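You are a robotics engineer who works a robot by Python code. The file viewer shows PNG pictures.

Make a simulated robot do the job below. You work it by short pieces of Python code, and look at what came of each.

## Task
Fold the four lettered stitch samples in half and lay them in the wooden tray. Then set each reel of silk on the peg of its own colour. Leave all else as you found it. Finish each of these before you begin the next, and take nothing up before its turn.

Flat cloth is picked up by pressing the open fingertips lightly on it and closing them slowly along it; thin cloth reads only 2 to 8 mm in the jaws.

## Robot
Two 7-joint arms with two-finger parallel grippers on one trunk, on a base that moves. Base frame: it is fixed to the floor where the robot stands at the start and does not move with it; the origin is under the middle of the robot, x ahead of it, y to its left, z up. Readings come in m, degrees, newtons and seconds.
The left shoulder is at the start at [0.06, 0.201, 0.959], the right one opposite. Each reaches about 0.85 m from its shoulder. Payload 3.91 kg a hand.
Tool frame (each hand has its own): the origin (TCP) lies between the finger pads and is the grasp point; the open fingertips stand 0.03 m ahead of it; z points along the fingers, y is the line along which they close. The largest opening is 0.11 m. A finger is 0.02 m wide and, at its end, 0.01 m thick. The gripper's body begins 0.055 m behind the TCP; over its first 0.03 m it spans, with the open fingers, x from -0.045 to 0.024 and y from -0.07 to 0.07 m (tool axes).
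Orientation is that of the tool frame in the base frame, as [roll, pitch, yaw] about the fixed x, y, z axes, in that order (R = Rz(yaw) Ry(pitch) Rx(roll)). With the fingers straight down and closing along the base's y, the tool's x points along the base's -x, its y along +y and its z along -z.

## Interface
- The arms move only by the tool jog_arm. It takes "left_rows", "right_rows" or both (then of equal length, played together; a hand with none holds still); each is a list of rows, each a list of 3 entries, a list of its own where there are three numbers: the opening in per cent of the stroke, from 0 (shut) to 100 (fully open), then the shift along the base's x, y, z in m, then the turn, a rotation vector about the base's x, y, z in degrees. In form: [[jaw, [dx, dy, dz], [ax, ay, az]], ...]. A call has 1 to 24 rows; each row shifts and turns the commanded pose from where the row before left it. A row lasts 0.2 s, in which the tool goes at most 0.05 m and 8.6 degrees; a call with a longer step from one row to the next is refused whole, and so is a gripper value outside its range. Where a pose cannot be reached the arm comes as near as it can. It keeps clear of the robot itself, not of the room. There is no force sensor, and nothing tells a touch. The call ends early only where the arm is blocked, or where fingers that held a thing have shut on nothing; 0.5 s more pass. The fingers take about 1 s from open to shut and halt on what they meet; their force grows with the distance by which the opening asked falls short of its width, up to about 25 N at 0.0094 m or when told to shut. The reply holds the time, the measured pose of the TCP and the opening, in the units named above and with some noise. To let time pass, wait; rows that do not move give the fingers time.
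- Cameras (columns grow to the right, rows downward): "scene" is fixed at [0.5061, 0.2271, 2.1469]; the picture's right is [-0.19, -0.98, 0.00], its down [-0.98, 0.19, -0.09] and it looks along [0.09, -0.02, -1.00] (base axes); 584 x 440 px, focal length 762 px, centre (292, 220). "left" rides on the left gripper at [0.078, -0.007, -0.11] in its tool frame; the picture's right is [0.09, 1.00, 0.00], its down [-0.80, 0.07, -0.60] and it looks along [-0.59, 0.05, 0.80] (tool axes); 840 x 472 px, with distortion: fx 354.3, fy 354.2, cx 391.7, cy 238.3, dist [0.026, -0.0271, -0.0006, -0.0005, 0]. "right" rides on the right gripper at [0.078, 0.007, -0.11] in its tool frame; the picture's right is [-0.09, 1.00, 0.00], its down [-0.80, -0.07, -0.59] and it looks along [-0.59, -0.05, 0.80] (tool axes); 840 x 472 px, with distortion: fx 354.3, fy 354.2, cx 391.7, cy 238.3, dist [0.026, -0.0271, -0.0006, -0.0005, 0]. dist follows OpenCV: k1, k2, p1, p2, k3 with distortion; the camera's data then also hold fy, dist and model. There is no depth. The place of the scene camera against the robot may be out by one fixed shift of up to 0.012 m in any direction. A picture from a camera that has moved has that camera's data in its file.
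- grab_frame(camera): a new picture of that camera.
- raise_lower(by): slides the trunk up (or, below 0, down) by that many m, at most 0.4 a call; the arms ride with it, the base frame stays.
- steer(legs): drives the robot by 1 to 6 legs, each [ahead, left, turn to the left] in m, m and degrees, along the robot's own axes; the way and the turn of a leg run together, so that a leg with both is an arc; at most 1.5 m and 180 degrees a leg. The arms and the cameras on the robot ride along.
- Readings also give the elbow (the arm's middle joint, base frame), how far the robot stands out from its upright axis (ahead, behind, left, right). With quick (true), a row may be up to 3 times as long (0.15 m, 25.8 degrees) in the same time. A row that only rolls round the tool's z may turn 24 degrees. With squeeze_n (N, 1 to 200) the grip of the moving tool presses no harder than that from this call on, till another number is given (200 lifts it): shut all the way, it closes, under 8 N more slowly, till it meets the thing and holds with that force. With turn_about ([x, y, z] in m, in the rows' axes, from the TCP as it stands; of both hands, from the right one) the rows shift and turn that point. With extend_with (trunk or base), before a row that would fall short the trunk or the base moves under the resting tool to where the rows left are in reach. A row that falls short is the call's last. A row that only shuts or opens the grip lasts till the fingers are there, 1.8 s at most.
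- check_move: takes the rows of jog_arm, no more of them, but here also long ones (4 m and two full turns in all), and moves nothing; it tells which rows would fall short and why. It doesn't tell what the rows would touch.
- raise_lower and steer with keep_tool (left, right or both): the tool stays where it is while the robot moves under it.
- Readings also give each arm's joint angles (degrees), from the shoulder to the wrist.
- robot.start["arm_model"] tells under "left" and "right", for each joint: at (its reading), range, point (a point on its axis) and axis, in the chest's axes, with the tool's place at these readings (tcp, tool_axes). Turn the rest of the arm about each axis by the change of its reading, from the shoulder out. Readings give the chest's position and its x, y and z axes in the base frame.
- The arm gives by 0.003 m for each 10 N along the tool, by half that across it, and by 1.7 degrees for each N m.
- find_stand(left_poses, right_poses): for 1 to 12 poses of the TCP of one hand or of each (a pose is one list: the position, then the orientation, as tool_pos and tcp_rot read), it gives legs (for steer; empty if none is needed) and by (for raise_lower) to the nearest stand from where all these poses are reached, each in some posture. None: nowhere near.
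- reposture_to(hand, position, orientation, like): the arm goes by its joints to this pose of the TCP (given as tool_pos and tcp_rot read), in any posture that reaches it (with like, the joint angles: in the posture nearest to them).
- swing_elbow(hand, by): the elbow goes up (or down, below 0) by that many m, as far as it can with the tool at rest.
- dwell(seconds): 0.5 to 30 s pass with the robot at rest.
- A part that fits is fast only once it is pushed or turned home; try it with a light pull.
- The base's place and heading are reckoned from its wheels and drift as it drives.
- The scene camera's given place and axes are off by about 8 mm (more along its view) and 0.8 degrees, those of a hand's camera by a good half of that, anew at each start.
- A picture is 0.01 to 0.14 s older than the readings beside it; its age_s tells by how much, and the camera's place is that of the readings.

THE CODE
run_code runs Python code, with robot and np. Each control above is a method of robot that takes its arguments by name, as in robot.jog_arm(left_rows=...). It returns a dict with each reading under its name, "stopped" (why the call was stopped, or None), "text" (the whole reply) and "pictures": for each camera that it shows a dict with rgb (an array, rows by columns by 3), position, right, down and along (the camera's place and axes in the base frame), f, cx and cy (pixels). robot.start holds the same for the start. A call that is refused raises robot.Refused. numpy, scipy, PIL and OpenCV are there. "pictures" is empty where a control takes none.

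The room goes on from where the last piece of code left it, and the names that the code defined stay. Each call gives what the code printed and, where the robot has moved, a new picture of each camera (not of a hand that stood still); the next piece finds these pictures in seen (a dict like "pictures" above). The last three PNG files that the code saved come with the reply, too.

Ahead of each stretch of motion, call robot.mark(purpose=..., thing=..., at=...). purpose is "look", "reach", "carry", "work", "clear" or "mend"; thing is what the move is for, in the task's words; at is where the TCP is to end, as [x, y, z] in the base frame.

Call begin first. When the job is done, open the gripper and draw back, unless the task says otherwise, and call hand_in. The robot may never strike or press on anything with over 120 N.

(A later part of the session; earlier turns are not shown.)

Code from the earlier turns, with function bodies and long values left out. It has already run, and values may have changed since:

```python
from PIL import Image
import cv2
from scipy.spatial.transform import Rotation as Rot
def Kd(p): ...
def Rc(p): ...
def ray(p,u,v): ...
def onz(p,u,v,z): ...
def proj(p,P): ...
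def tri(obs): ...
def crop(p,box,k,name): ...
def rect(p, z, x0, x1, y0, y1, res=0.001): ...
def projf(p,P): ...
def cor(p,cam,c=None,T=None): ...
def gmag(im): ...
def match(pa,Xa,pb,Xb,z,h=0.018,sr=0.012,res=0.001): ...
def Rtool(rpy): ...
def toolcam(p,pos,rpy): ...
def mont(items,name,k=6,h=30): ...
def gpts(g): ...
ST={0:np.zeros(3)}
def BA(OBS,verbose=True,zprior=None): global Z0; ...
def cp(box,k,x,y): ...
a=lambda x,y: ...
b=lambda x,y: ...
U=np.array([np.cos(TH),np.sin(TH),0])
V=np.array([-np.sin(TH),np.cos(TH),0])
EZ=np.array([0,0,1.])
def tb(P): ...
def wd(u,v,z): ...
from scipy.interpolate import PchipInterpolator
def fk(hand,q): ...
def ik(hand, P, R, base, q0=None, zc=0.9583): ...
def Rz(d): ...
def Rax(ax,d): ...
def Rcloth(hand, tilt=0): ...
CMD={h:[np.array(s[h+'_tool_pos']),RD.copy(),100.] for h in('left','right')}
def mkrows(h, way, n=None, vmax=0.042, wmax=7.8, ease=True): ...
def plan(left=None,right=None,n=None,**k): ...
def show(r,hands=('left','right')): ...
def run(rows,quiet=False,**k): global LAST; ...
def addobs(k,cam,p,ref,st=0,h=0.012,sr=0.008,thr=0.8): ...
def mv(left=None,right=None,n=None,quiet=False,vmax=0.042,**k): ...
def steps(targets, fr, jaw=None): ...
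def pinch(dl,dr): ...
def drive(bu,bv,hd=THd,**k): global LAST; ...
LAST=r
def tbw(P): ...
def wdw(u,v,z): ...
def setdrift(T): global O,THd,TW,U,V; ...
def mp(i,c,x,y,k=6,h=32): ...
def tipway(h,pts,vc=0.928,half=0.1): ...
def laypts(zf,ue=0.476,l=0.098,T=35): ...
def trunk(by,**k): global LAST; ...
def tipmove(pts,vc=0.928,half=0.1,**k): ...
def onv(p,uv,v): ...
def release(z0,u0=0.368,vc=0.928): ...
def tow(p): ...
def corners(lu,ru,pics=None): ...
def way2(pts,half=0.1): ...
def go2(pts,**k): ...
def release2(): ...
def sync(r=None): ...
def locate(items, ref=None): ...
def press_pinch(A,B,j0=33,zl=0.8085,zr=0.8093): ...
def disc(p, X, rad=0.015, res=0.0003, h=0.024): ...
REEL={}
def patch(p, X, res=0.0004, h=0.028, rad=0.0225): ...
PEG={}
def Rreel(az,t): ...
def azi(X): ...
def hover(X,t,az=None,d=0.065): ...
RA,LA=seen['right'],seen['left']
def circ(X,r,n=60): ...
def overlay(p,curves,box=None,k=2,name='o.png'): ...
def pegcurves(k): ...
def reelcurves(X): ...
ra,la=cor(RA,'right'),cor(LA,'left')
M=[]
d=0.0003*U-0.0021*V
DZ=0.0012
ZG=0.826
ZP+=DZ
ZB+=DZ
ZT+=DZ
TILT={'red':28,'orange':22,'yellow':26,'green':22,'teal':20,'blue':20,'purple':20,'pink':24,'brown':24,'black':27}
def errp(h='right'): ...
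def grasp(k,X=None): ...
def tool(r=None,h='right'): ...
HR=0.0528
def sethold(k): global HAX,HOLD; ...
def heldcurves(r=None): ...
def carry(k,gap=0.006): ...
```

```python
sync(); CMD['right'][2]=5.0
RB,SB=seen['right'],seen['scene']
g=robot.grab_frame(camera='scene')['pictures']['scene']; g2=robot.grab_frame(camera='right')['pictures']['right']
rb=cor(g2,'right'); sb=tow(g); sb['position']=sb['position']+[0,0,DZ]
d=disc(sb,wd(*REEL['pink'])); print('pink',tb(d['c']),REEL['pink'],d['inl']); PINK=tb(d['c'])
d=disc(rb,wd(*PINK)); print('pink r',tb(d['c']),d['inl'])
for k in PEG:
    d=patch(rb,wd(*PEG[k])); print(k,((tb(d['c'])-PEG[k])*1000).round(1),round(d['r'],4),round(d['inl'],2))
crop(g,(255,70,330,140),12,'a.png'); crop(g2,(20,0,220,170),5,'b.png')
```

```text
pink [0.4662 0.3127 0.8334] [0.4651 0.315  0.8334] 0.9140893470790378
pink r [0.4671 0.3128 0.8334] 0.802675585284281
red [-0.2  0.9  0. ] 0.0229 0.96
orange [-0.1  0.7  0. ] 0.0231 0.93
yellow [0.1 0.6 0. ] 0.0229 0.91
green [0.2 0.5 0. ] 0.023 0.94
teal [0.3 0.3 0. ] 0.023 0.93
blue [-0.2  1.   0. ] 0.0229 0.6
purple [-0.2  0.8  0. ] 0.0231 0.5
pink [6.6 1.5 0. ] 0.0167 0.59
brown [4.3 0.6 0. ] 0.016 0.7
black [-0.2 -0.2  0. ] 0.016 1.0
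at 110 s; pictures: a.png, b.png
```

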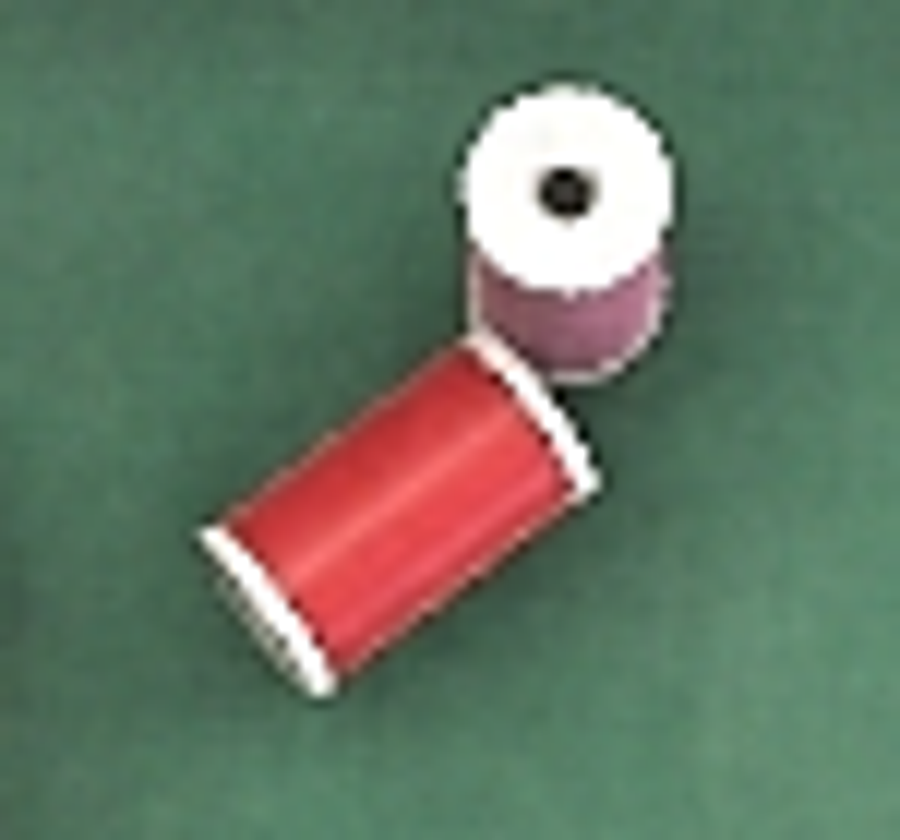

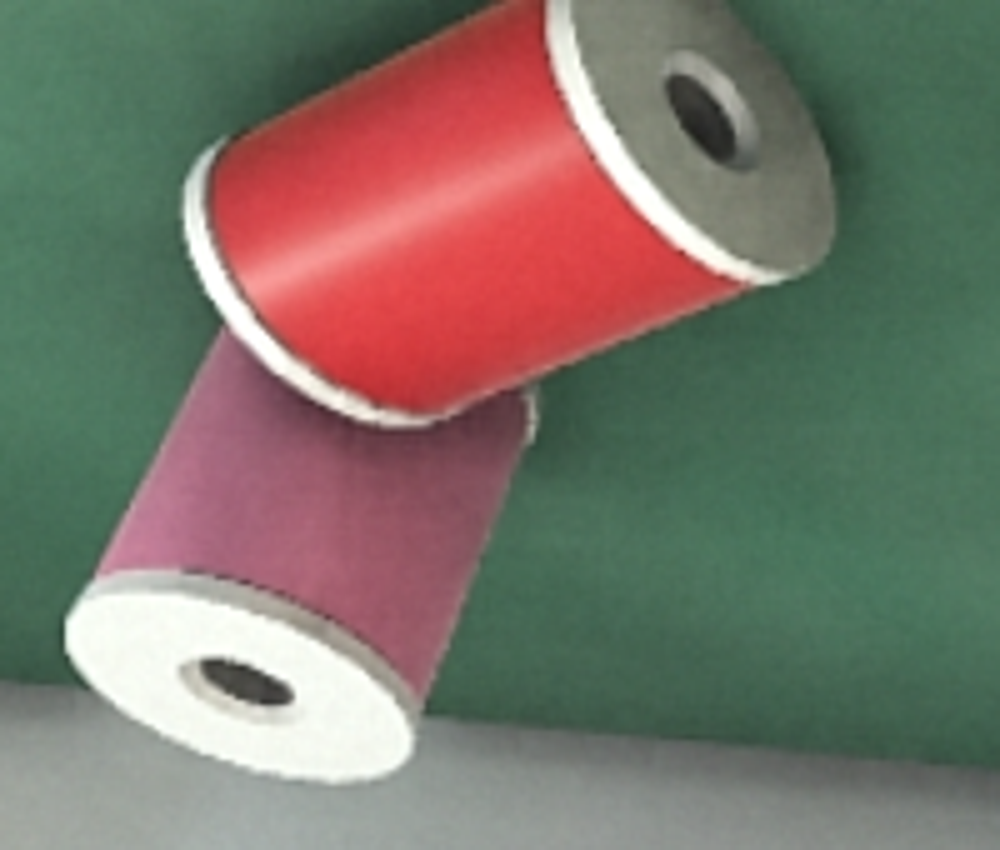

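```python
REEL['pink']=PINK
ZG=0.821; JG=21.0
def reach(k,via=None):
    X=REEL[k]; P,R=hover(X,TILT[k],d=0.062); P0=CMD['right'][0].copy(); R1=CMD['right'][1]
    rv=Rot.from_matrix(R@R1.T).as_rotvec(); Rf=lambda f:Rot.from_rotvec(rv*f).as_matrix()@R1
    G=wd(X[0],X[1],ZG)+[0.0007,0.0006,0]
    D=P-P0; D[2]=0; L=np.linalg.norm(D); at=lambda s,z:np.r_[(P0+D*s/L)[:2],z]
    W=list(via or [])+[(at(L/2,0.912),Rf(0.55),46),(at(L-0.03,0.902),Rf(0.95),46),(P+[0.0007,0.0006,0],R,46),(G,R,46)]
    rows=plan(right=W,vmax=0.04)
    c=robot.check_move(**rows)['text']; assert 'every row' in c,c
    robot.mark(purpose='reach',thing=k+' reel of silk',at=G.tolist())
    return rows
rows=reach('orange'); rows['right_rows']+=[[JG,[0,0,0],[0,0,0]]]
r=run(rows,squeeze_n=200); sethold('orange')
p1=cor(robot.grab_frame(camera='right')['pictures']['right'],'right'); o1=overlay(p1,heldcurves(),(310,90,480,320),4,None)
robot.mark(purpose='carry',thing='orange reel of silk to the orange peg',at=wd(*PEG['orange'][:2],0.837).tolist())
r=run({'right_rows':[[JG,[0,0,d],[0,0,0]] for d in(0.002,0.003,0.003)]})
p2=cor(robot.grab_frame(camera='right')['pictures']['right'],'right'); o2=overlay(p2,heldcurves(),(310,90,480,320),4,None)
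Image.fromarray(np.hstack([o1,o2])).save('g.png')
```

```text
right [0.7224 0.1187 0.8212] err mm [-0.6 -0.6  0.2] deg [ 0.2  0.2 -0.1] gap 0.0282 q [-7.1, 40.6, -14.6, 102.3, -34.6, 17.2, 29.7]
  t 113.1 stopped None base [0.202, 0.3972, -4.4]
hold [-0.0044  0.     -0.0114]
  right [0.7224 0.1184 0.8289] err mm [-0.6 -0.9 -0.1] deg [ 0.2  0.2 -0.1] gap 0.0281 q [-7.0, 39.5, -14.1, 102.3, -34.3, 18.5, 29.1]
  t 114.2 stopped None base [0.202, 0.3972, -4.4]
at 114 s; pictures: scene, right, g.png
```

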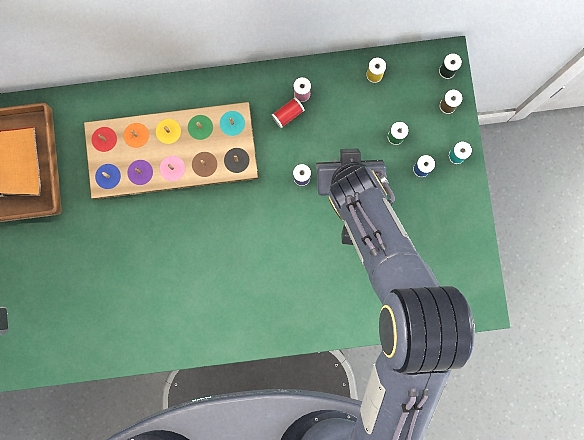

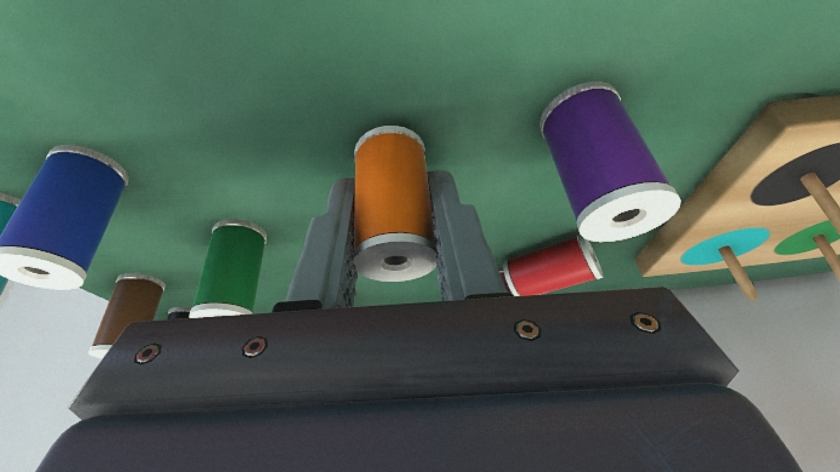

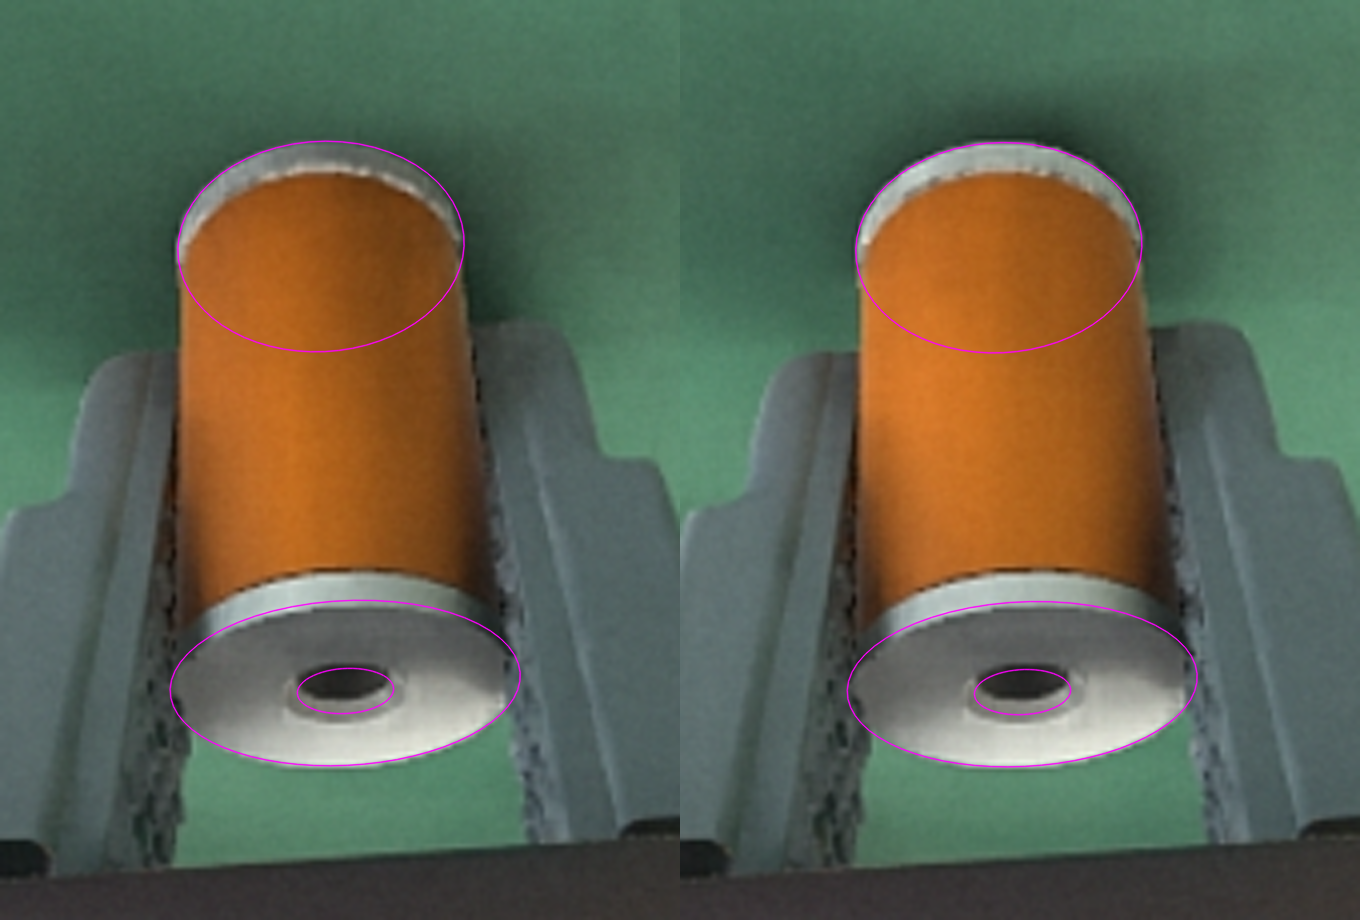

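```python
def carry(k,gap=0.006,vmax=0.03):
    X=PEG[k]; R=Rreel(azi(X),TILT[k]); R1=CMD['right'][1]
    top=wd(X[0],X[1],ZP+gap+HR); P=top-R@HOLD; P0=CMD['right'][0].copy()
    zc=0.867+HR-(R@HOLD)[2]
    rv=Rot.from_matrix(R@R1.T).as_rotvec(); Rf=lambda f:Rot.from_rotvec(rv*f).as_matrix()@R1
    D=P-P0; D[2]=0; L=np.linalg.norm(D); at=lambda s,z:np.r_[(P0+D*s/L)[:2],z]
    W=[(at(0.002,0.868),Rf(0),JG),(at(0.03,zc-0.006),Rf(0.03/L),JG),(at(L/2,zc+0.004),Rf(0.5),JG),(at(L-0.025,zc),Rf(1-0.025/L),JG),(P+[0.0006,0.0005,0],R,JG)]
    rows=plan(right=W,vmax=vmax)
    for q in rows['right_rows']: q[0]=JG
    c=robot.check_move(**rows)['text']; assert 'every row' in c,c
    robot.mark(purpose='carry',thing=k+' reel of silk to the '+k+' peg',at=(P-[0,0,ZP+gap-ZB]).tolist())
    r=run(rows)
    if r['stopped']: sync()
    return r
def check(k,name='g.png'):
    p=cor(robot.grab_frame(camera='right')['pictures']['right'],'right'); d=patch(p,wd(*PEG[k]))
    P,R=tool(); B=P+R@(HOLD-HR*HAX)
    print(k,'patch seen - model',((tb(d['c'])-PEG[k])*1000).round(1),round(d['r'],4),round(d['inl'],2),'reel bottom - model peg',((tb(B)-PEG[k])*1000).round(1))
    overlay(p,heldcurves()+pegcurves(k),(270,10,520,310),4,name); return d
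r=carry('orange'); d=check('orange')
```

```text
right [0.8628 0.4758 0.8777] err mm [-0.4  0.7 -0.1] deg [ 0.2 -0.2  0.1] gap 0.0281 q [-26.8, 73.8, 7.2, 42.8, -29.4, 53.4, 11.1]
  t 117.9 stopped None base [0.202, 0.3972, -4.4]
orange patch seen - model [0.1 0.5 0. ] 0.0231 0.9 reel bottom - model peg [ 0.5  1.3 40.7]
at 118 s; pictures: scene, right, g.png
```

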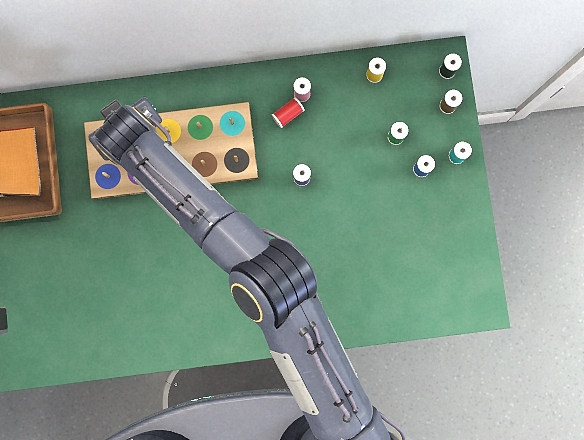

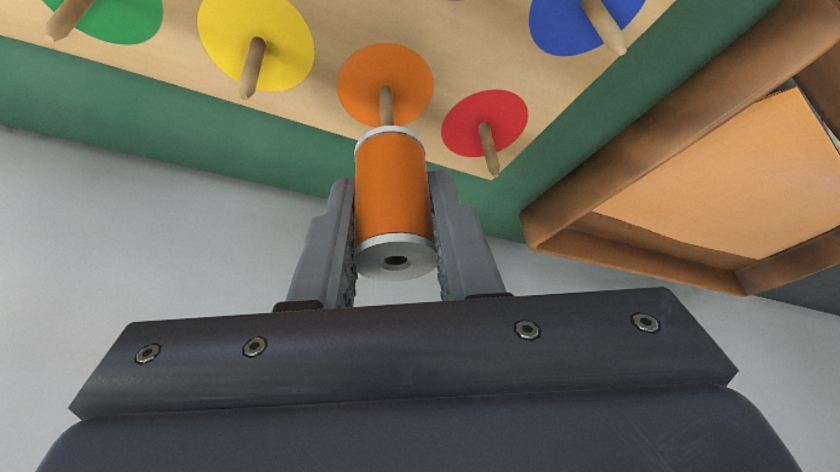

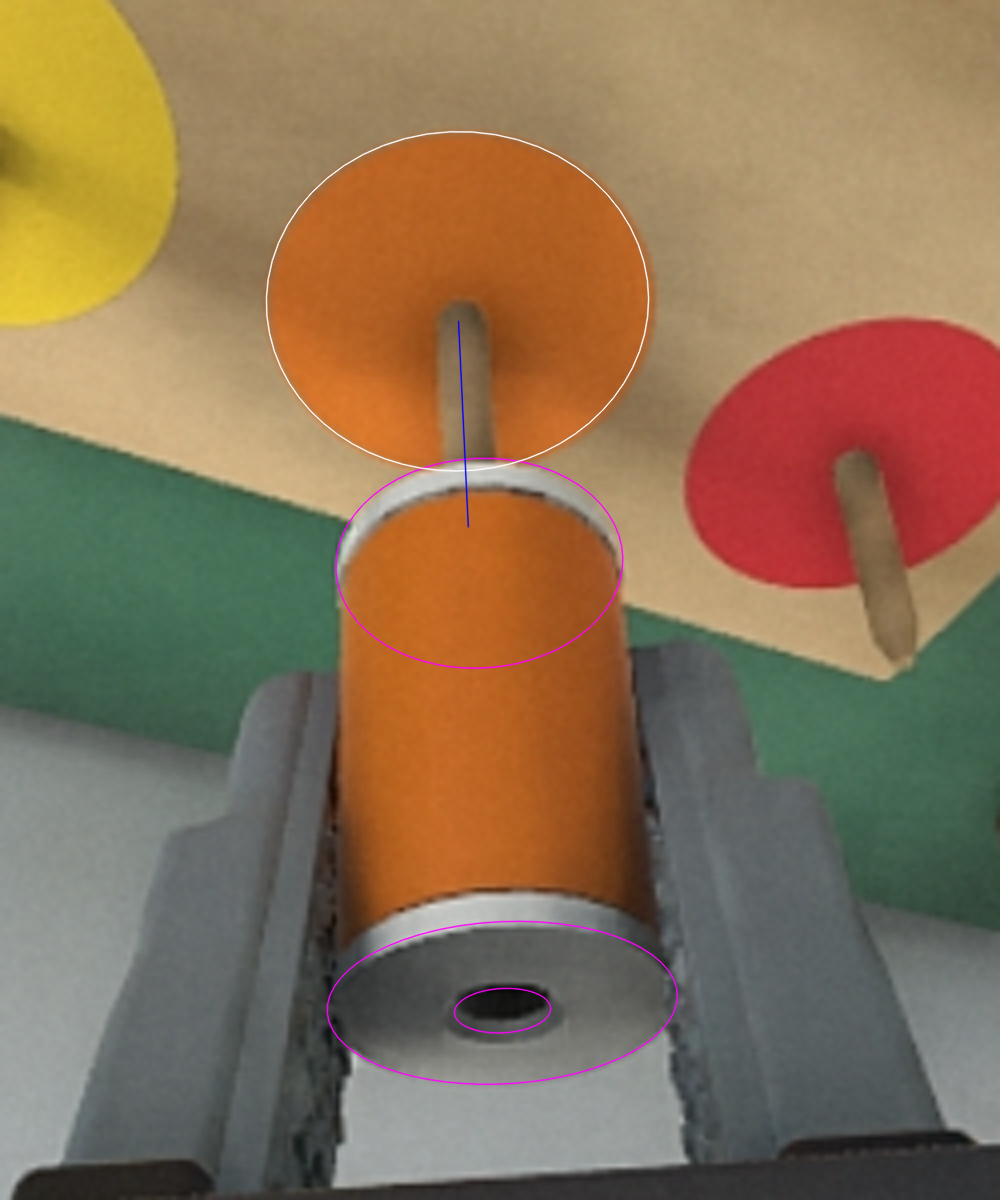

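```python
def seat(k,d):
    P,R=tool(); B=P+R@(HOLD-HR*HAX); D=d['c']-B; assert np.linalg.norm(D[:2])<0.004,D
    lat=np.r_[D[:2],0]; H=D[2]-0.0003
    fr=np.array([3,4,6,9,10,6,3.]); fr/=fr.sum()
    rows=[[JG,((lat if i==0 else np.zeros(3))+[0,0,H*f]).tolist(),[0,0,0]] for i,f in enumerate(fr)]
    r=run({'right_rows':rows})
    if r['stopped']: sync()
    return r
r=seat('orange',d); d=check('orange')
```

```text
right [0.8625 0.4749 0.8376] err mm [-0.2  0.5  0.8] deg [ 0.2 -0.1  0.1] gap 0.0281 q [-25.8, 76.7, 6.3, 44.0, -29.9, 49.1, 11.8]
  t 119.8 stopped None base [0.202, 0.3972, -4.4]
orange patch seen - model [0.5 0.8 0. ] 0.0233 0.57 reel bottom - model peg [0.2 0.3 0.6]
at 120 s; pictures: scene, right, g.png
```

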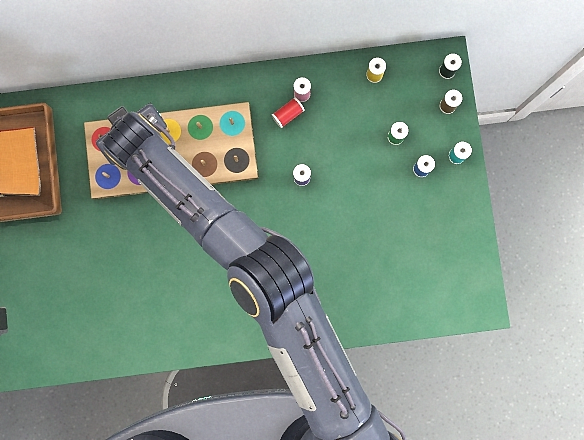

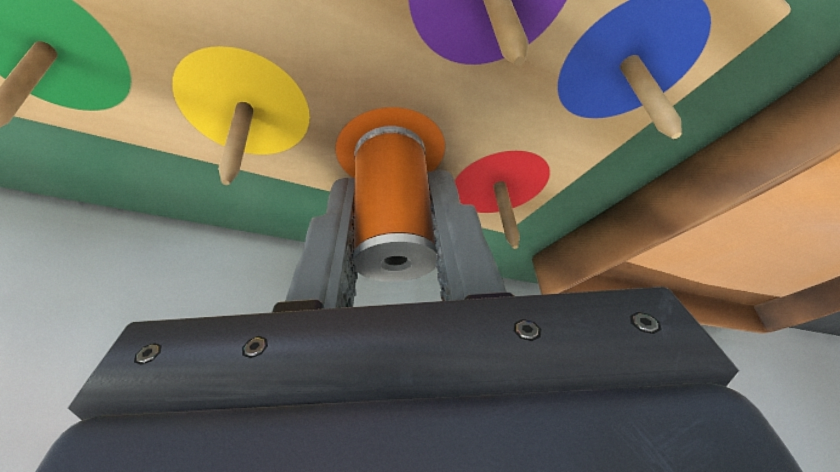

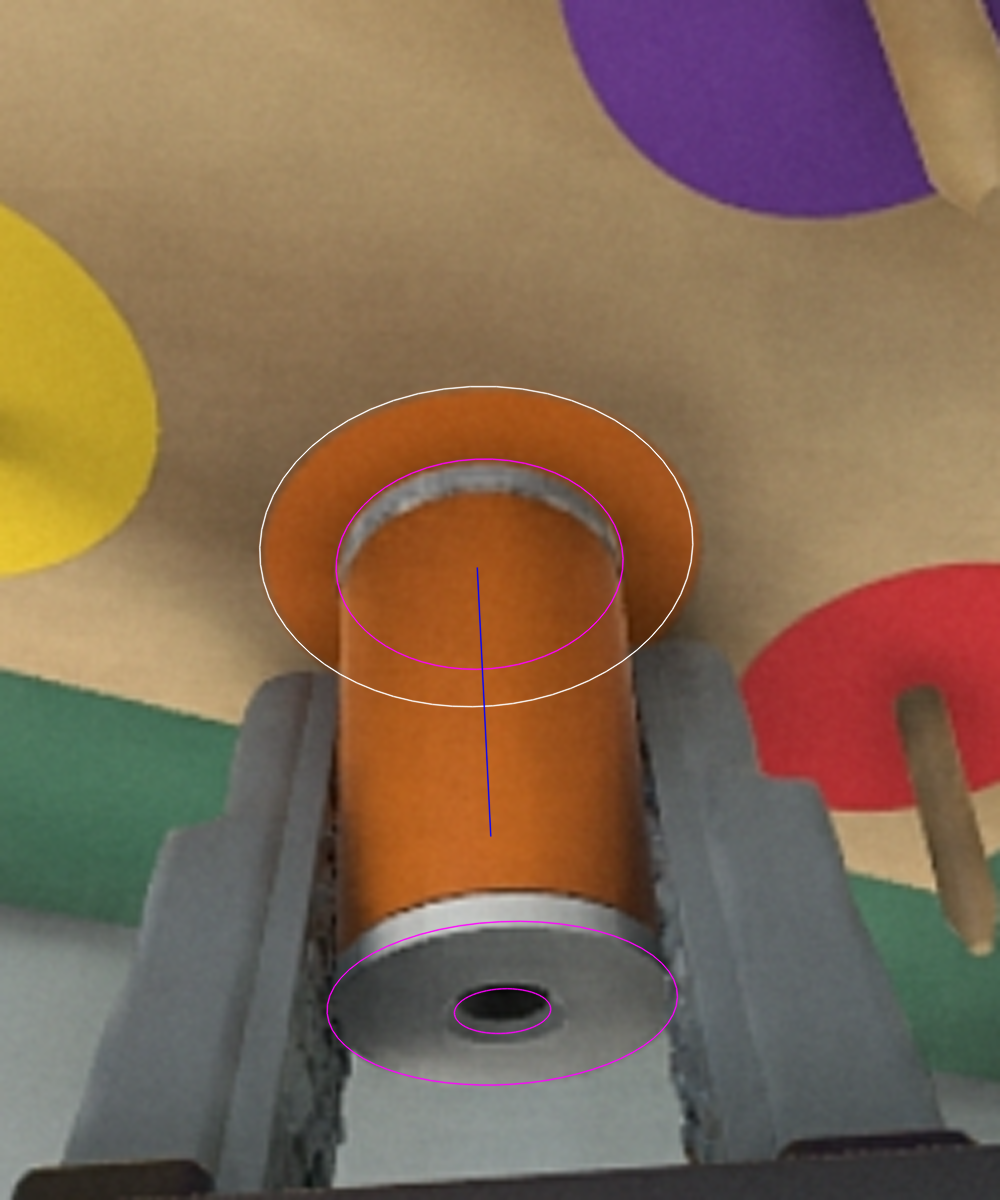

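```python
ZTAB=ZT-HR; print('table',ZTAB)
def scn():
    q=tow(robot.grab_frame(camera='scene')['pictures']['scene']); q['position']=q['position']+[0,0,DZ]; return q
sb=scn(); ZA=ZTAB+0.0152
E1=onz(sb,*cp((255,70),12,261,617),ZA); E2=onz(sb,*cp((255,70),12,541,407),ZA)
print(tb(E1),tb(E2),np.linalg.norm(E2-E1), 'hand cam end',tb(onz(rb,*cp((20,0),5,712,110),ZA)))
def cyl(C,e,L=HR,r=0.0152):
    e=e/np.linalg.norm(e); a=np.cross(e,[0,0,1.]) if abs(e[2])<0.9 else np.cross(e,[1.,0,0]); a/=np.linalg.norm(a); b=np.cross(e,a); t=np.linspace(0,2*np.pi,60)[:,None]
    return [(C+s_*e*L/2+rr_*(a*np.cos(t)+b*np.sin(t)),(255,0,255)) for s_ in(-1,1) for rr_ in(r,0.0045)]
RC=(E1+E2)/2; RE=(E2-E1)/np.linalg.norm(E2-E1); AZR=np.degrees(np.arctan2(RE@V,RE@U)); print(tb(RC),AZR)
o1=overlay(sb,cyl(RC,RE),(255,70,330,140),10,None); o2=overlay(rb,cyl(RC,RE),(20,0,220,140),5,None)
Image.fromarray(np.hstack([o1,o2])).save('a.png')
x,y,hd=LAST['robot x, y, heading']; BASE=(x,y,hd)
def slerp(Ra,Rb,f): return Rot.from_rotvec(f*Rot.from_matrix(Rb@Ra.T).as_rotvec()).as_matrix()@Ra
def track(h,poses,q0,n=8):
    q=np.array(q0,float); out=[]
    for (Pa,Ra),(Pb,Rb) in zip(poses[:-1],poses[1:]):
        mx=0;me=0
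        for f in np.linspace(0,1,n+1)[1:]:
            q2,e=ik(h,Pa+(Pb-Pa)*f,slerp(Ra,Rb,f),BASE,q,1.008); mx=max(mx,np.abs(q2-q).max()); me=max(me,e); q=q2
        print('   ',q,'maxstep',mx,'err',me)
    return q
p_=32; Rp=Rreel(AZR,p_); Pp=RC-0.013*RE-0.0215*Rp[:,2]; print('pick',tb(Pp))
for h in('right','left'):
  for azp in(0,15):
    Rf=Rreel(azp,90-p_)@Rz(180); Pf=wd(0.405,0.677,0.90)
    for sg in(1,-1):
        print(h,azp,sg)
        mids=[(wd(0.40,0.42,0.95),Rreel(AZR+(azp-AZR)*f,p_+(90-2*p_)*f)@Rz(sg*180*f)) for f in(0.33,0.66)]
        track(h,[tool(h=h),(Pp+[0,0,0.09],Rp),(Pp,Rp),(Pp+[0,0,0.12],Rp)]+mids+[(Pf,Rf),(Pf-[0,0,0.053],Rf)],LAST[h+'_joint angles'],n=5)
```

```text
table 0.7806000000000001
[0.4176 0.365  0.7958] [0.4443 0.3193 0.7958] 0.052887190386742125 hand cam end [0.4169 0.3667 0.7958]
[0.431  0.3422 0.7958] -59.67278913619025
pick [0.4186 0.3632 0.814 ]
right 0 1
    [-33.  65. -32.  60. -25.  60.  88.] maxstep 20.2 err 0
    [-31.  73. -32.  61. -25.  52.  93.] maxstep 2.0 err 0
    [-34.  62. -32.  58. -25.  64.  86.] maxstep 3.0 err 0
    [-51.  62. -46.  72. -21.  46. 136.] maxstep 10.0 err 0
    [-61.  66. -61.  88.  -2.  18. 170.] maxstep 9.0 err 0
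    [-74. 102. -83.  71.  90.  21. 170.] maxstep 32.0 err 27.7
    [-72. 104. -76.  70.  90.  14. 170.] maxstep 2.0 err 27.3
right 0 -1
    [-33.  65. -32.  60. -25.  60.  88.] maxstep 20.2 err 0
    [-31.  73. -32.  61. -25.  52.  93.] maxstep 2.0 err 0
    [-34.  62. -32.  58. -25.  64.  86.] maxstep 3.0 err 0
    [-39.  56. -22.  72. -47.  53.  31.] maxstep 12.0 err 0
    [-38.  49. -20.  88. -73.  36. -20.] maxstep 12.0 err 0
    [-48.  75. -11.  62. -82.  39. -77.] maxstep 17.0 err 0
    [-48.  81. -14.  61. -86.  37. -69.] maxstep 2.0 err 0
right 15 1
    [-33.  65. -32.  60. -25.  60.  88.] maxstep 20.2 err 0
    [-31.  73. -32.  61. -25.  52.  93.] maxstep 2.0 err 0
    [-34.  62. -32.  58. -25.  64.  86.] maxstep 3.0 err 0
    [-51.  61. -46.  75. -21.  42. 132.] maxstep 10.0 err 0
    [-57.  59. -55.  92.  -6.  10. 161.] maxstep 7.0 err 0
    [-66.  84. -55.  70.  57.   5. 170.] maxstep 17.0 err 0
    [-62.  87. -48.  69.  56.  -2. 169.] maxstep 2.0 err 0
right 15 -1
    [-33.  65. -32.  60. -25.  60.  88.] maxstep 20.2 err 0
    [-31.  73. -32.  61. -25.  52.  93.] maxstep 2.0 err 0
    [-34.  62. -32.  58. -25.  64.  86.] maxstep 3.0 err 0
    [-39.  54. -22.  75. -48.  49.  29.] maxstep 12.0 err 0
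    [-37.  46. -21.  92. -78.  27. -22.] maxstep 12.0 err 0
    [-49.  71. -19.  70. -94.  20. -70.] maxstep 20.0 err 0
    [ -48.   77.  -20.   69. -107.   20.  -54.] maxstep 4.0 err 0
left 0 1
    [-23.  67.   4.  51.  -4.  45. -36.] maxstep 23.0 err 0
    [-20.  75.   4.  52.  -4.  36. -39.] maxstep 2.0 err 0
    [-24.  66.   4.  49.  -4.  48. -35.] maxstep 3.0 err 0
    [-21.  51.   6.  76. -22.  24. -64.] maxstep 6.0 err 0
    [-42.  53. -21.  84. -46.   9. -69.] maxstep 8.0 err 0
    [ -48.   72.  -72.  104.  -37.  -35. -108.] maxstep 13.0 err 0
    [ -45.   81.  -71.  103.  -27.  -40. -110.] maxstep 2.0 err 0
left 0 -1
    [-23.  67.   4.  51.  -4.  45. -36.] maxstep 23.0 err 0
    [-20.  75.   4.  52.  -4.  36. -39.] maxstep 2.0 err 0
    [-24.  66.   4.  49.  -4.  48. -35.] maxstep 3.0 err 0
    [-34.  52. -17.  76.  18.  24.  26.] maxstep 13.0 err 0
    [-54.  58. -41.  84.  52.   9.  83.] maxstep 14.0 err 0
    [  2.  42.   6. 104.  30. -29. 134.] maxstep 15.0 err 0
    [  7.  50.   8. 103.  22. -35. 138.] maxstep 2.0 err 0
left 15 1
    [-23.  67.   4.  51.  -4.  45. -36.] maxstep 23.0 err 0
    [-20.  75.   4.  52.  -4.  36. -39.] maxstep 2.0 err 0
    [-24.  66.   4.  49.  -4.  48. -35.] maxstep 3.0 err 0
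    [-25.  51.  -0.  77. -22.  22. -57.] maxstep 6.0 err 0
    [-50.  56. -30.  82. -46.  13. -56.] maxstep 8.0 err 0
    [-55.  83. -79. 102. -43. -23. -80.] maxstep 13.0 err 0
    [-53.  93. -80. 101. -33. -27. -80.] maxstep 2.0 err 0
left 15 -1
    [-23.  67.   4.  51.  -4.  45. -36.] maxstep 23.0 err 0
    [-20.  75.   4.  52.  -4.  36. -39.] maxstep 2.0 err 0
    [-24.  66.   4.  49.  -4.  48. -35.] maxstep 3.0 err 0
    [-38.  53. -22.  77.  19.  22.  32.] maxstep 14.0 err 0
    [-63.  68. -57.  82.  53.  15. 101.] maxstep 18.0 err 0
    [-26.  48. -25. 102.  48. -28. 147.] maxstep 13.0 err 0
    [-21.  55. -21. 101.  40. -34. 155.] maxstep 2.0 err 0
at 120 s; pictures: a.png
```

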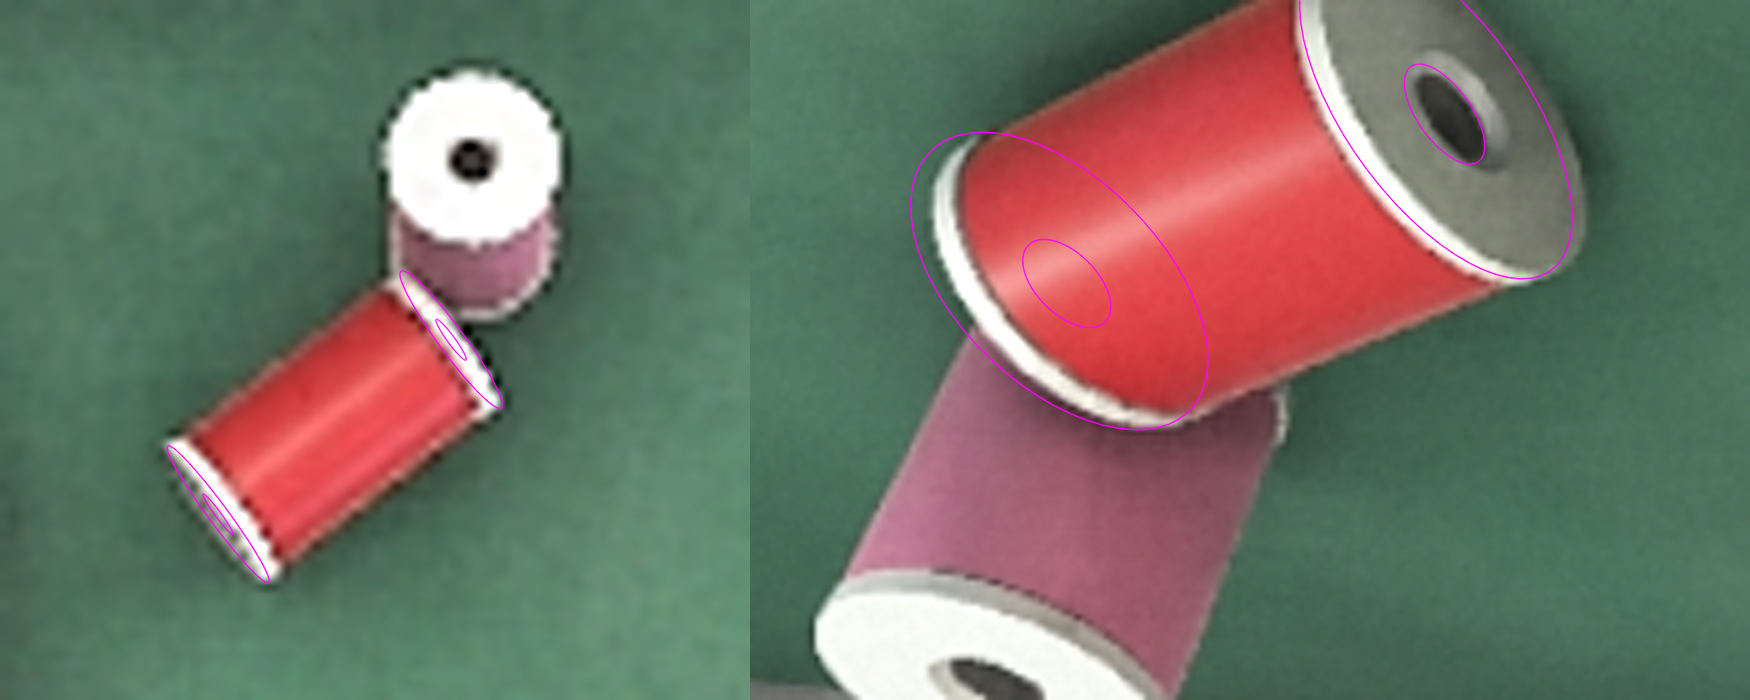

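```python
def letgo(k):
    robot.mark(purpose='clear',thing=k+' reel of silk on its peg',at=(CMD['right'][0]+[0,0,0.06]).tolist())
    R=CMD['right'][1]; a=np.array([R[0,2],R[1,2],0]); a/=np.linalg.norm(a)
    rows=[[37,[0,0,0],[0,0,0]]]+[[37,(dz*EZ-0.15*dz*a).tolist(),[0,0,0]] for dz in(0.012,0.024,0.026)]
    return run({'right_rows':rows},quiet=True)
r=letgo('orange'); print(r['stopped'])
RC=RC-0.0015*RE
Rp=Rreel(AZR,32); Pp=RC-(HR/2-0.018)*RE; Pp=Pp-(0.8134-ZA)/np.cos(np.radians(32))*Rp[:,2]; print(tb(Pp))
Ph=Pp+0.045*EZ-0.012*RE
P0,R0_=CMD['right'][0],CMD['right'][1]
rows=plan(right=[(0.5*(P0+Ph)*[1,1,0]+[0,0,0.925],slerp(R0_,Rp,0.55),46),(Ph+[0,0,0.035]-0.01*RE,slerp(R0_,Rp,0.95),46),(Ph,Rp,46)])
c=robot.check_move(**rows)['text']; assert 'every row' in c,c
robot.mark(purpose='mend',thing='pick up the fallen red reel of silk',at=Pp.tolist())
r=run(rows)
p=cor(robot.grab_frame(camera='right')['pictures']['right'],'right')
overlay(p,cyl(RC,RE)+reelcurves(wd(*REEL['pink'])),(270,40,520,310),4,'g.png');
```

```text
None
[0.4204 0.3602 0.8134]
  right [0.8338 0.2271 0.8583] err mm [-0.1 -0.4 -0.1] deg [-0.2 -0.   0.2] gap 0.0512 q [-31.7, 67.5, -28.6, 61.6, -29.3, 56.7, 93.4]
  t 124.3 stopped None base [0.202, 0.3972, -4.4]
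at 124 s; pictures: scene, right, g.png
```

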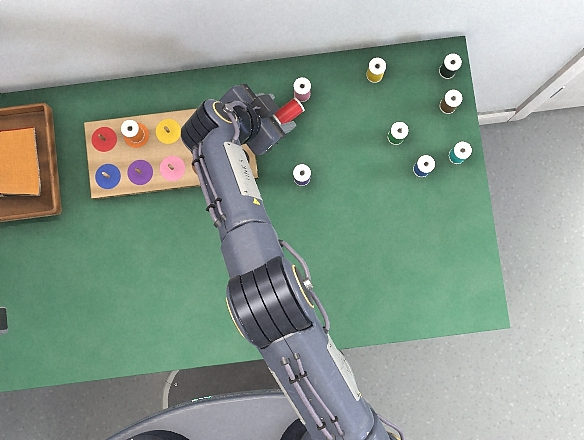

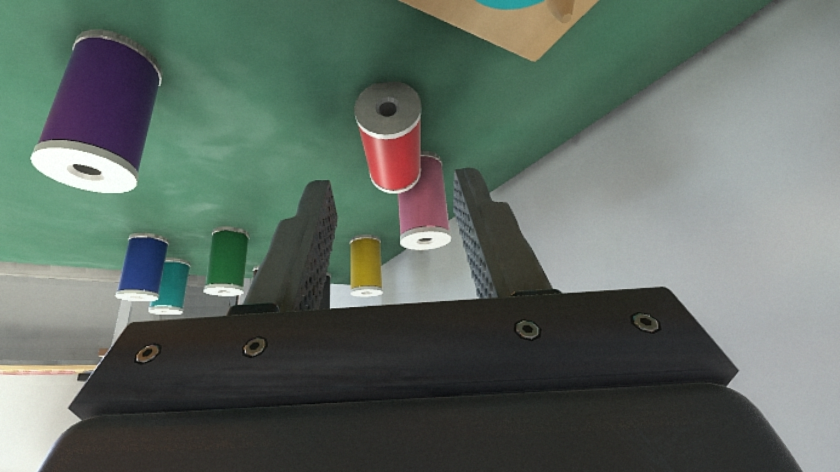

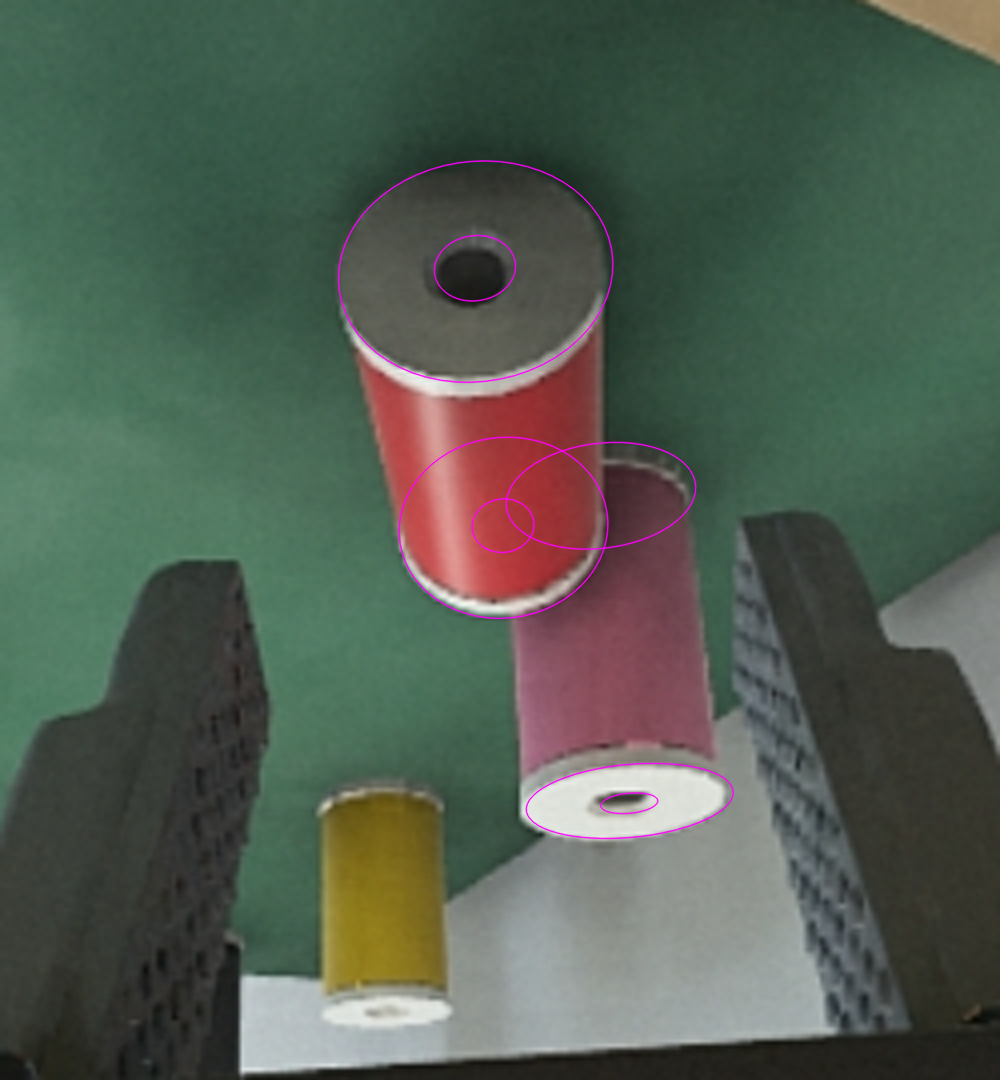

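```python
rows=steps({'right':Pp+[0.0002,0.0003,0]},[12,16,11,5,2]); rows['right_rows']+=[[JG,[0,0,0],[0,0,0]]]
r=run(rows); assert not r['stopped']
P,R=tool(); HOLD=R.T@(RC-HR/2*RE-P); HOLD[1]=0; HAX=R.T@(-RE); HAX[1]=0; HAX/=np.linalg.norm(HAX); print(HOLD,HAX)
def heldcyl():
    P,R=tool(); return cyl(P+R@(HOLD-HR/2*HAX),R@HAX)
def snap(box=(300,100,490,300)):
    p=cor(robot.grab_frame(camera='right')['pictures']['right'],'right'); return overlay(p,heldcyl(),box,4,None)
o1=snap()
r=run({'right_rows':[[JG,(d*EZ-0.2*d*RE).tolist(),[0,0,0]] for d in(0.002,0.004,0.004)]})
Image.fromarray(np.hstack([o1,snap()])).save('g.png')
```

```text
right [0.8395 0.2169 0.8132] err mm [ 0.2 -0.1 -0.2] deg [-0.3  0.1  0.3] gap 0.0288 q [-29.1, 72.2, -28.9, 60.5, -29.4, 52.6, 94.6]
  t 126.2 stopped None base [0.202, 0.3972, -4.4]
[0.0152 0.     0.011 ] [ 0.8462  0.     -0.5329]
  right [0.8383 0.2187 0.8238] err mm [-0.2 -0.1  0.4] deg [-0.3  0.1  0.3] gap 0.0288 q [-29.7, 71.0, -28.9, 60.9, -29.3, 53.4, 94.2]
  t 127.2 stopped None base [0.202, 0.3972, -4.4]
at 127 s; pictures: scene, right, g.png
```

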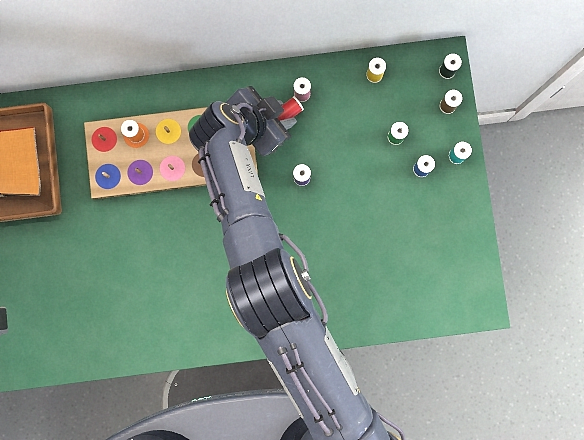

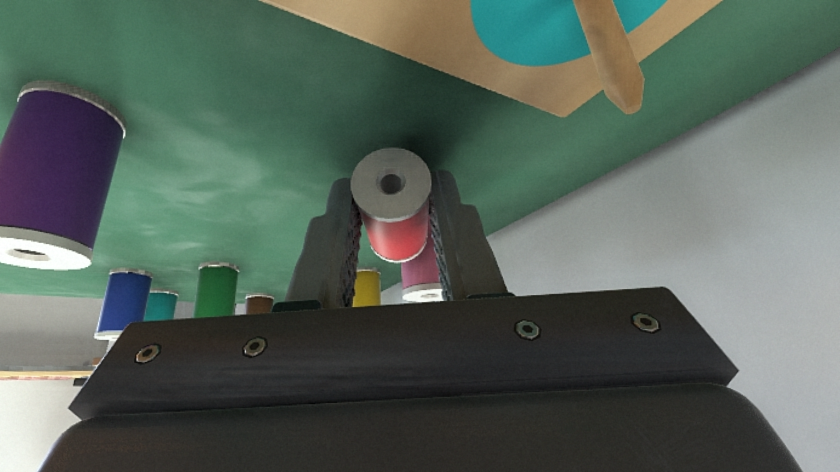

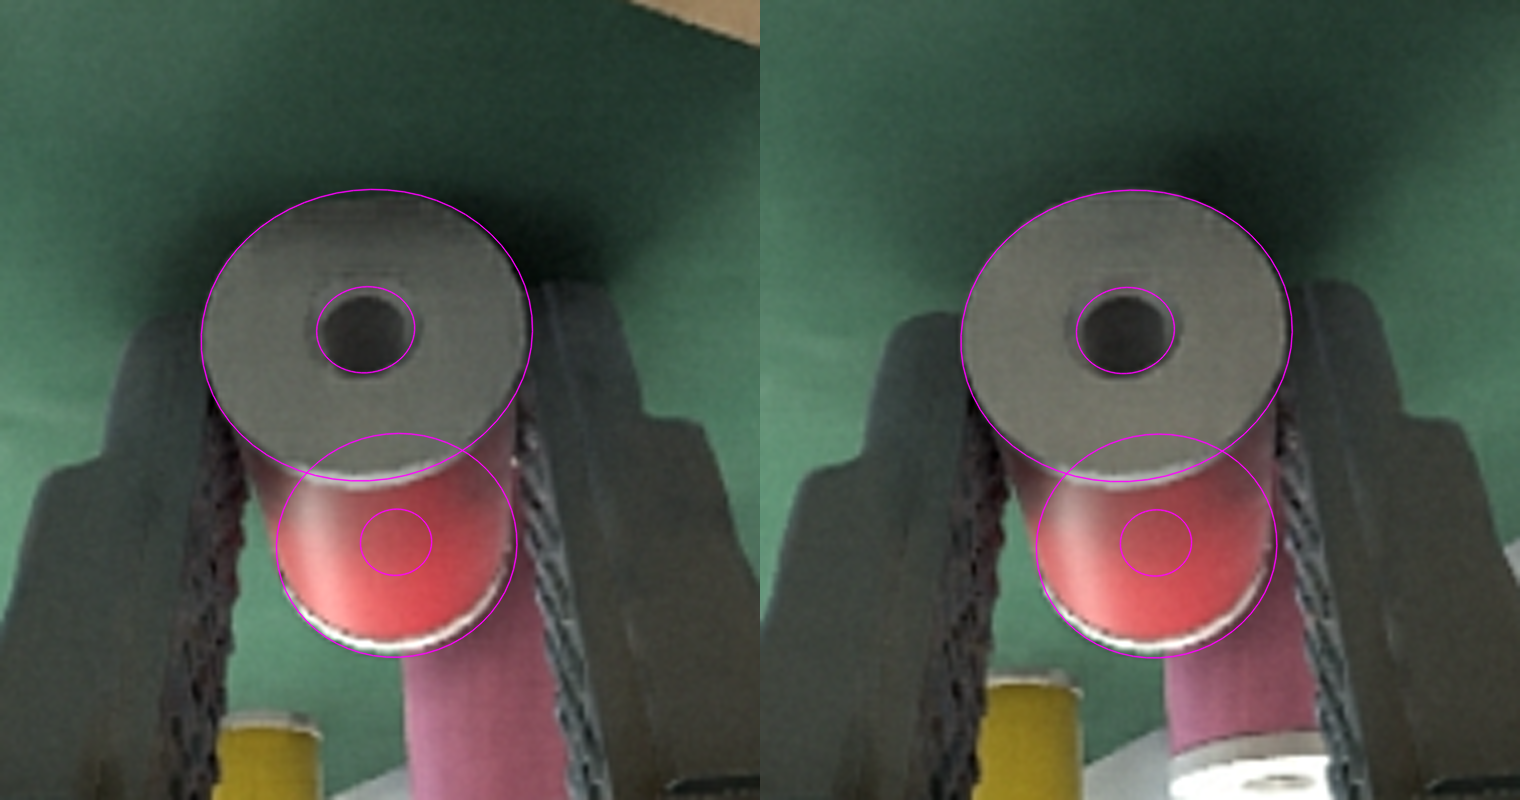

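```python
def rows_fn(f,jaw,vmax=0.035,wmax=8.2,N=None):
    ss=np.linspace(0,1,400); Q=[f(s_) for s_ in ss]
    d=[max(np.linalg.norm(b[0]-a[0])/vmax,np.degrees(np.linalg.norm(Rot.from_matrix(b[1]@a[1].T).as_rotvec()))/wmax)+1e-9 for a,b in zip(Q[:-1],Q[1:])]
    t=np.r_[0,np.cumsum(d)]; N=N or int(np.ceil(t[-1]+1.4)); w=np.ones(N); w[0]=0.5;w[-1]=0.35;w[-2]=0.75
    sk=np.interp(np.r_[0,np.cumsum(w)/w.sum()]*t[-1],t,ss); Q=[f(s_) for s_ in sk]; Q[0]=(CMD['right'][0],CMD['right'][1])
    return {'right_rows':[[float(jaw(s_) if callable(jaw) else jaw),(b[0]-a[0]).tolist(),np.degrees(Rot.from_matrix(b[1]@a[1].T).as_rotvec()).tolist()] for a,b,s_ in zip(Q[:-1],Q[1:],sk[1:])]}
TF=float(np.degrees(np.arctan2(HAX[0],-HAX[2]))); AZF=3.0
Rf=Rreel(AZF,TF)@Rz(-180); print(TF,Rf@HAX)
Pf=wd(*PEG['red'][:2],ZP+0.007+HR)-Rf@HOLD+[0.0003,0.0003,0]; P0=CMD['right'][0].copy(); print(tb(Pf))
Tn=[0,0.1,0.22,0.55,0.88,1]; fp=PchipInterpolator(Tn,[P0,P0+[0,0,0.06]-0.012*RE,wd(0.40,0.395,0.925),wd(0.385,0.52,0.945),Pf*[1,1,0]+[0,0,0.92]-0.012*V,Pf])
fa=PchipInterpolator([0,0.08,0.2,0.85,0.94,1],[0,0,0.08,0.96,1,1])
def f1(s_):
    a=float(fa(s_)); return fp(s_),Rreel(AZR+(AZF-AZR)*a,32+(TF-32)*a)@Rz(-180*a)
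c=robot.check_move(**rows_fn(f1,JG,N=24))['text']; print(c); assert 'every row' in c
rows=rows_fn(f1,JG); print(len(rows['right_rows']),max(np.linalg.norm(q[2]) for q in rows['right_rows']))
robot.mark(purpose='carry',thing='red reel of silk to the red peg',at=(Pf-[0,0,0.042]).tolist())
r=run(rows)
if r['stopped']: sync()
d=check('red'); print(r['right_elbow'])
```

```text
57.79894471302821 [-0. -0.  1.]
[0.4065 0.6766 0.884 ]
every row is in reach
32 8.152875356680212
  right [0.8503 0.5325 0.8844] err mm [ 0.5 -0.7  0.4] deg [0.1 0.3 0.1] gap 0.0288 q [-45.5, 74.8, -9.1, 63.4, -87.7, 36.1, -74.6]
  t 135.3 stopped None base [0.202, 0.3972, -4.4]
red patch seen - model [-0.2  0.6  0. ] 0.0231 0.38 reel bottom - model peg [ 0.6 -0.3 42.1]
[0.485, 0.362, 1.171]
at 135 s; pictures: scene, right, g.png
```

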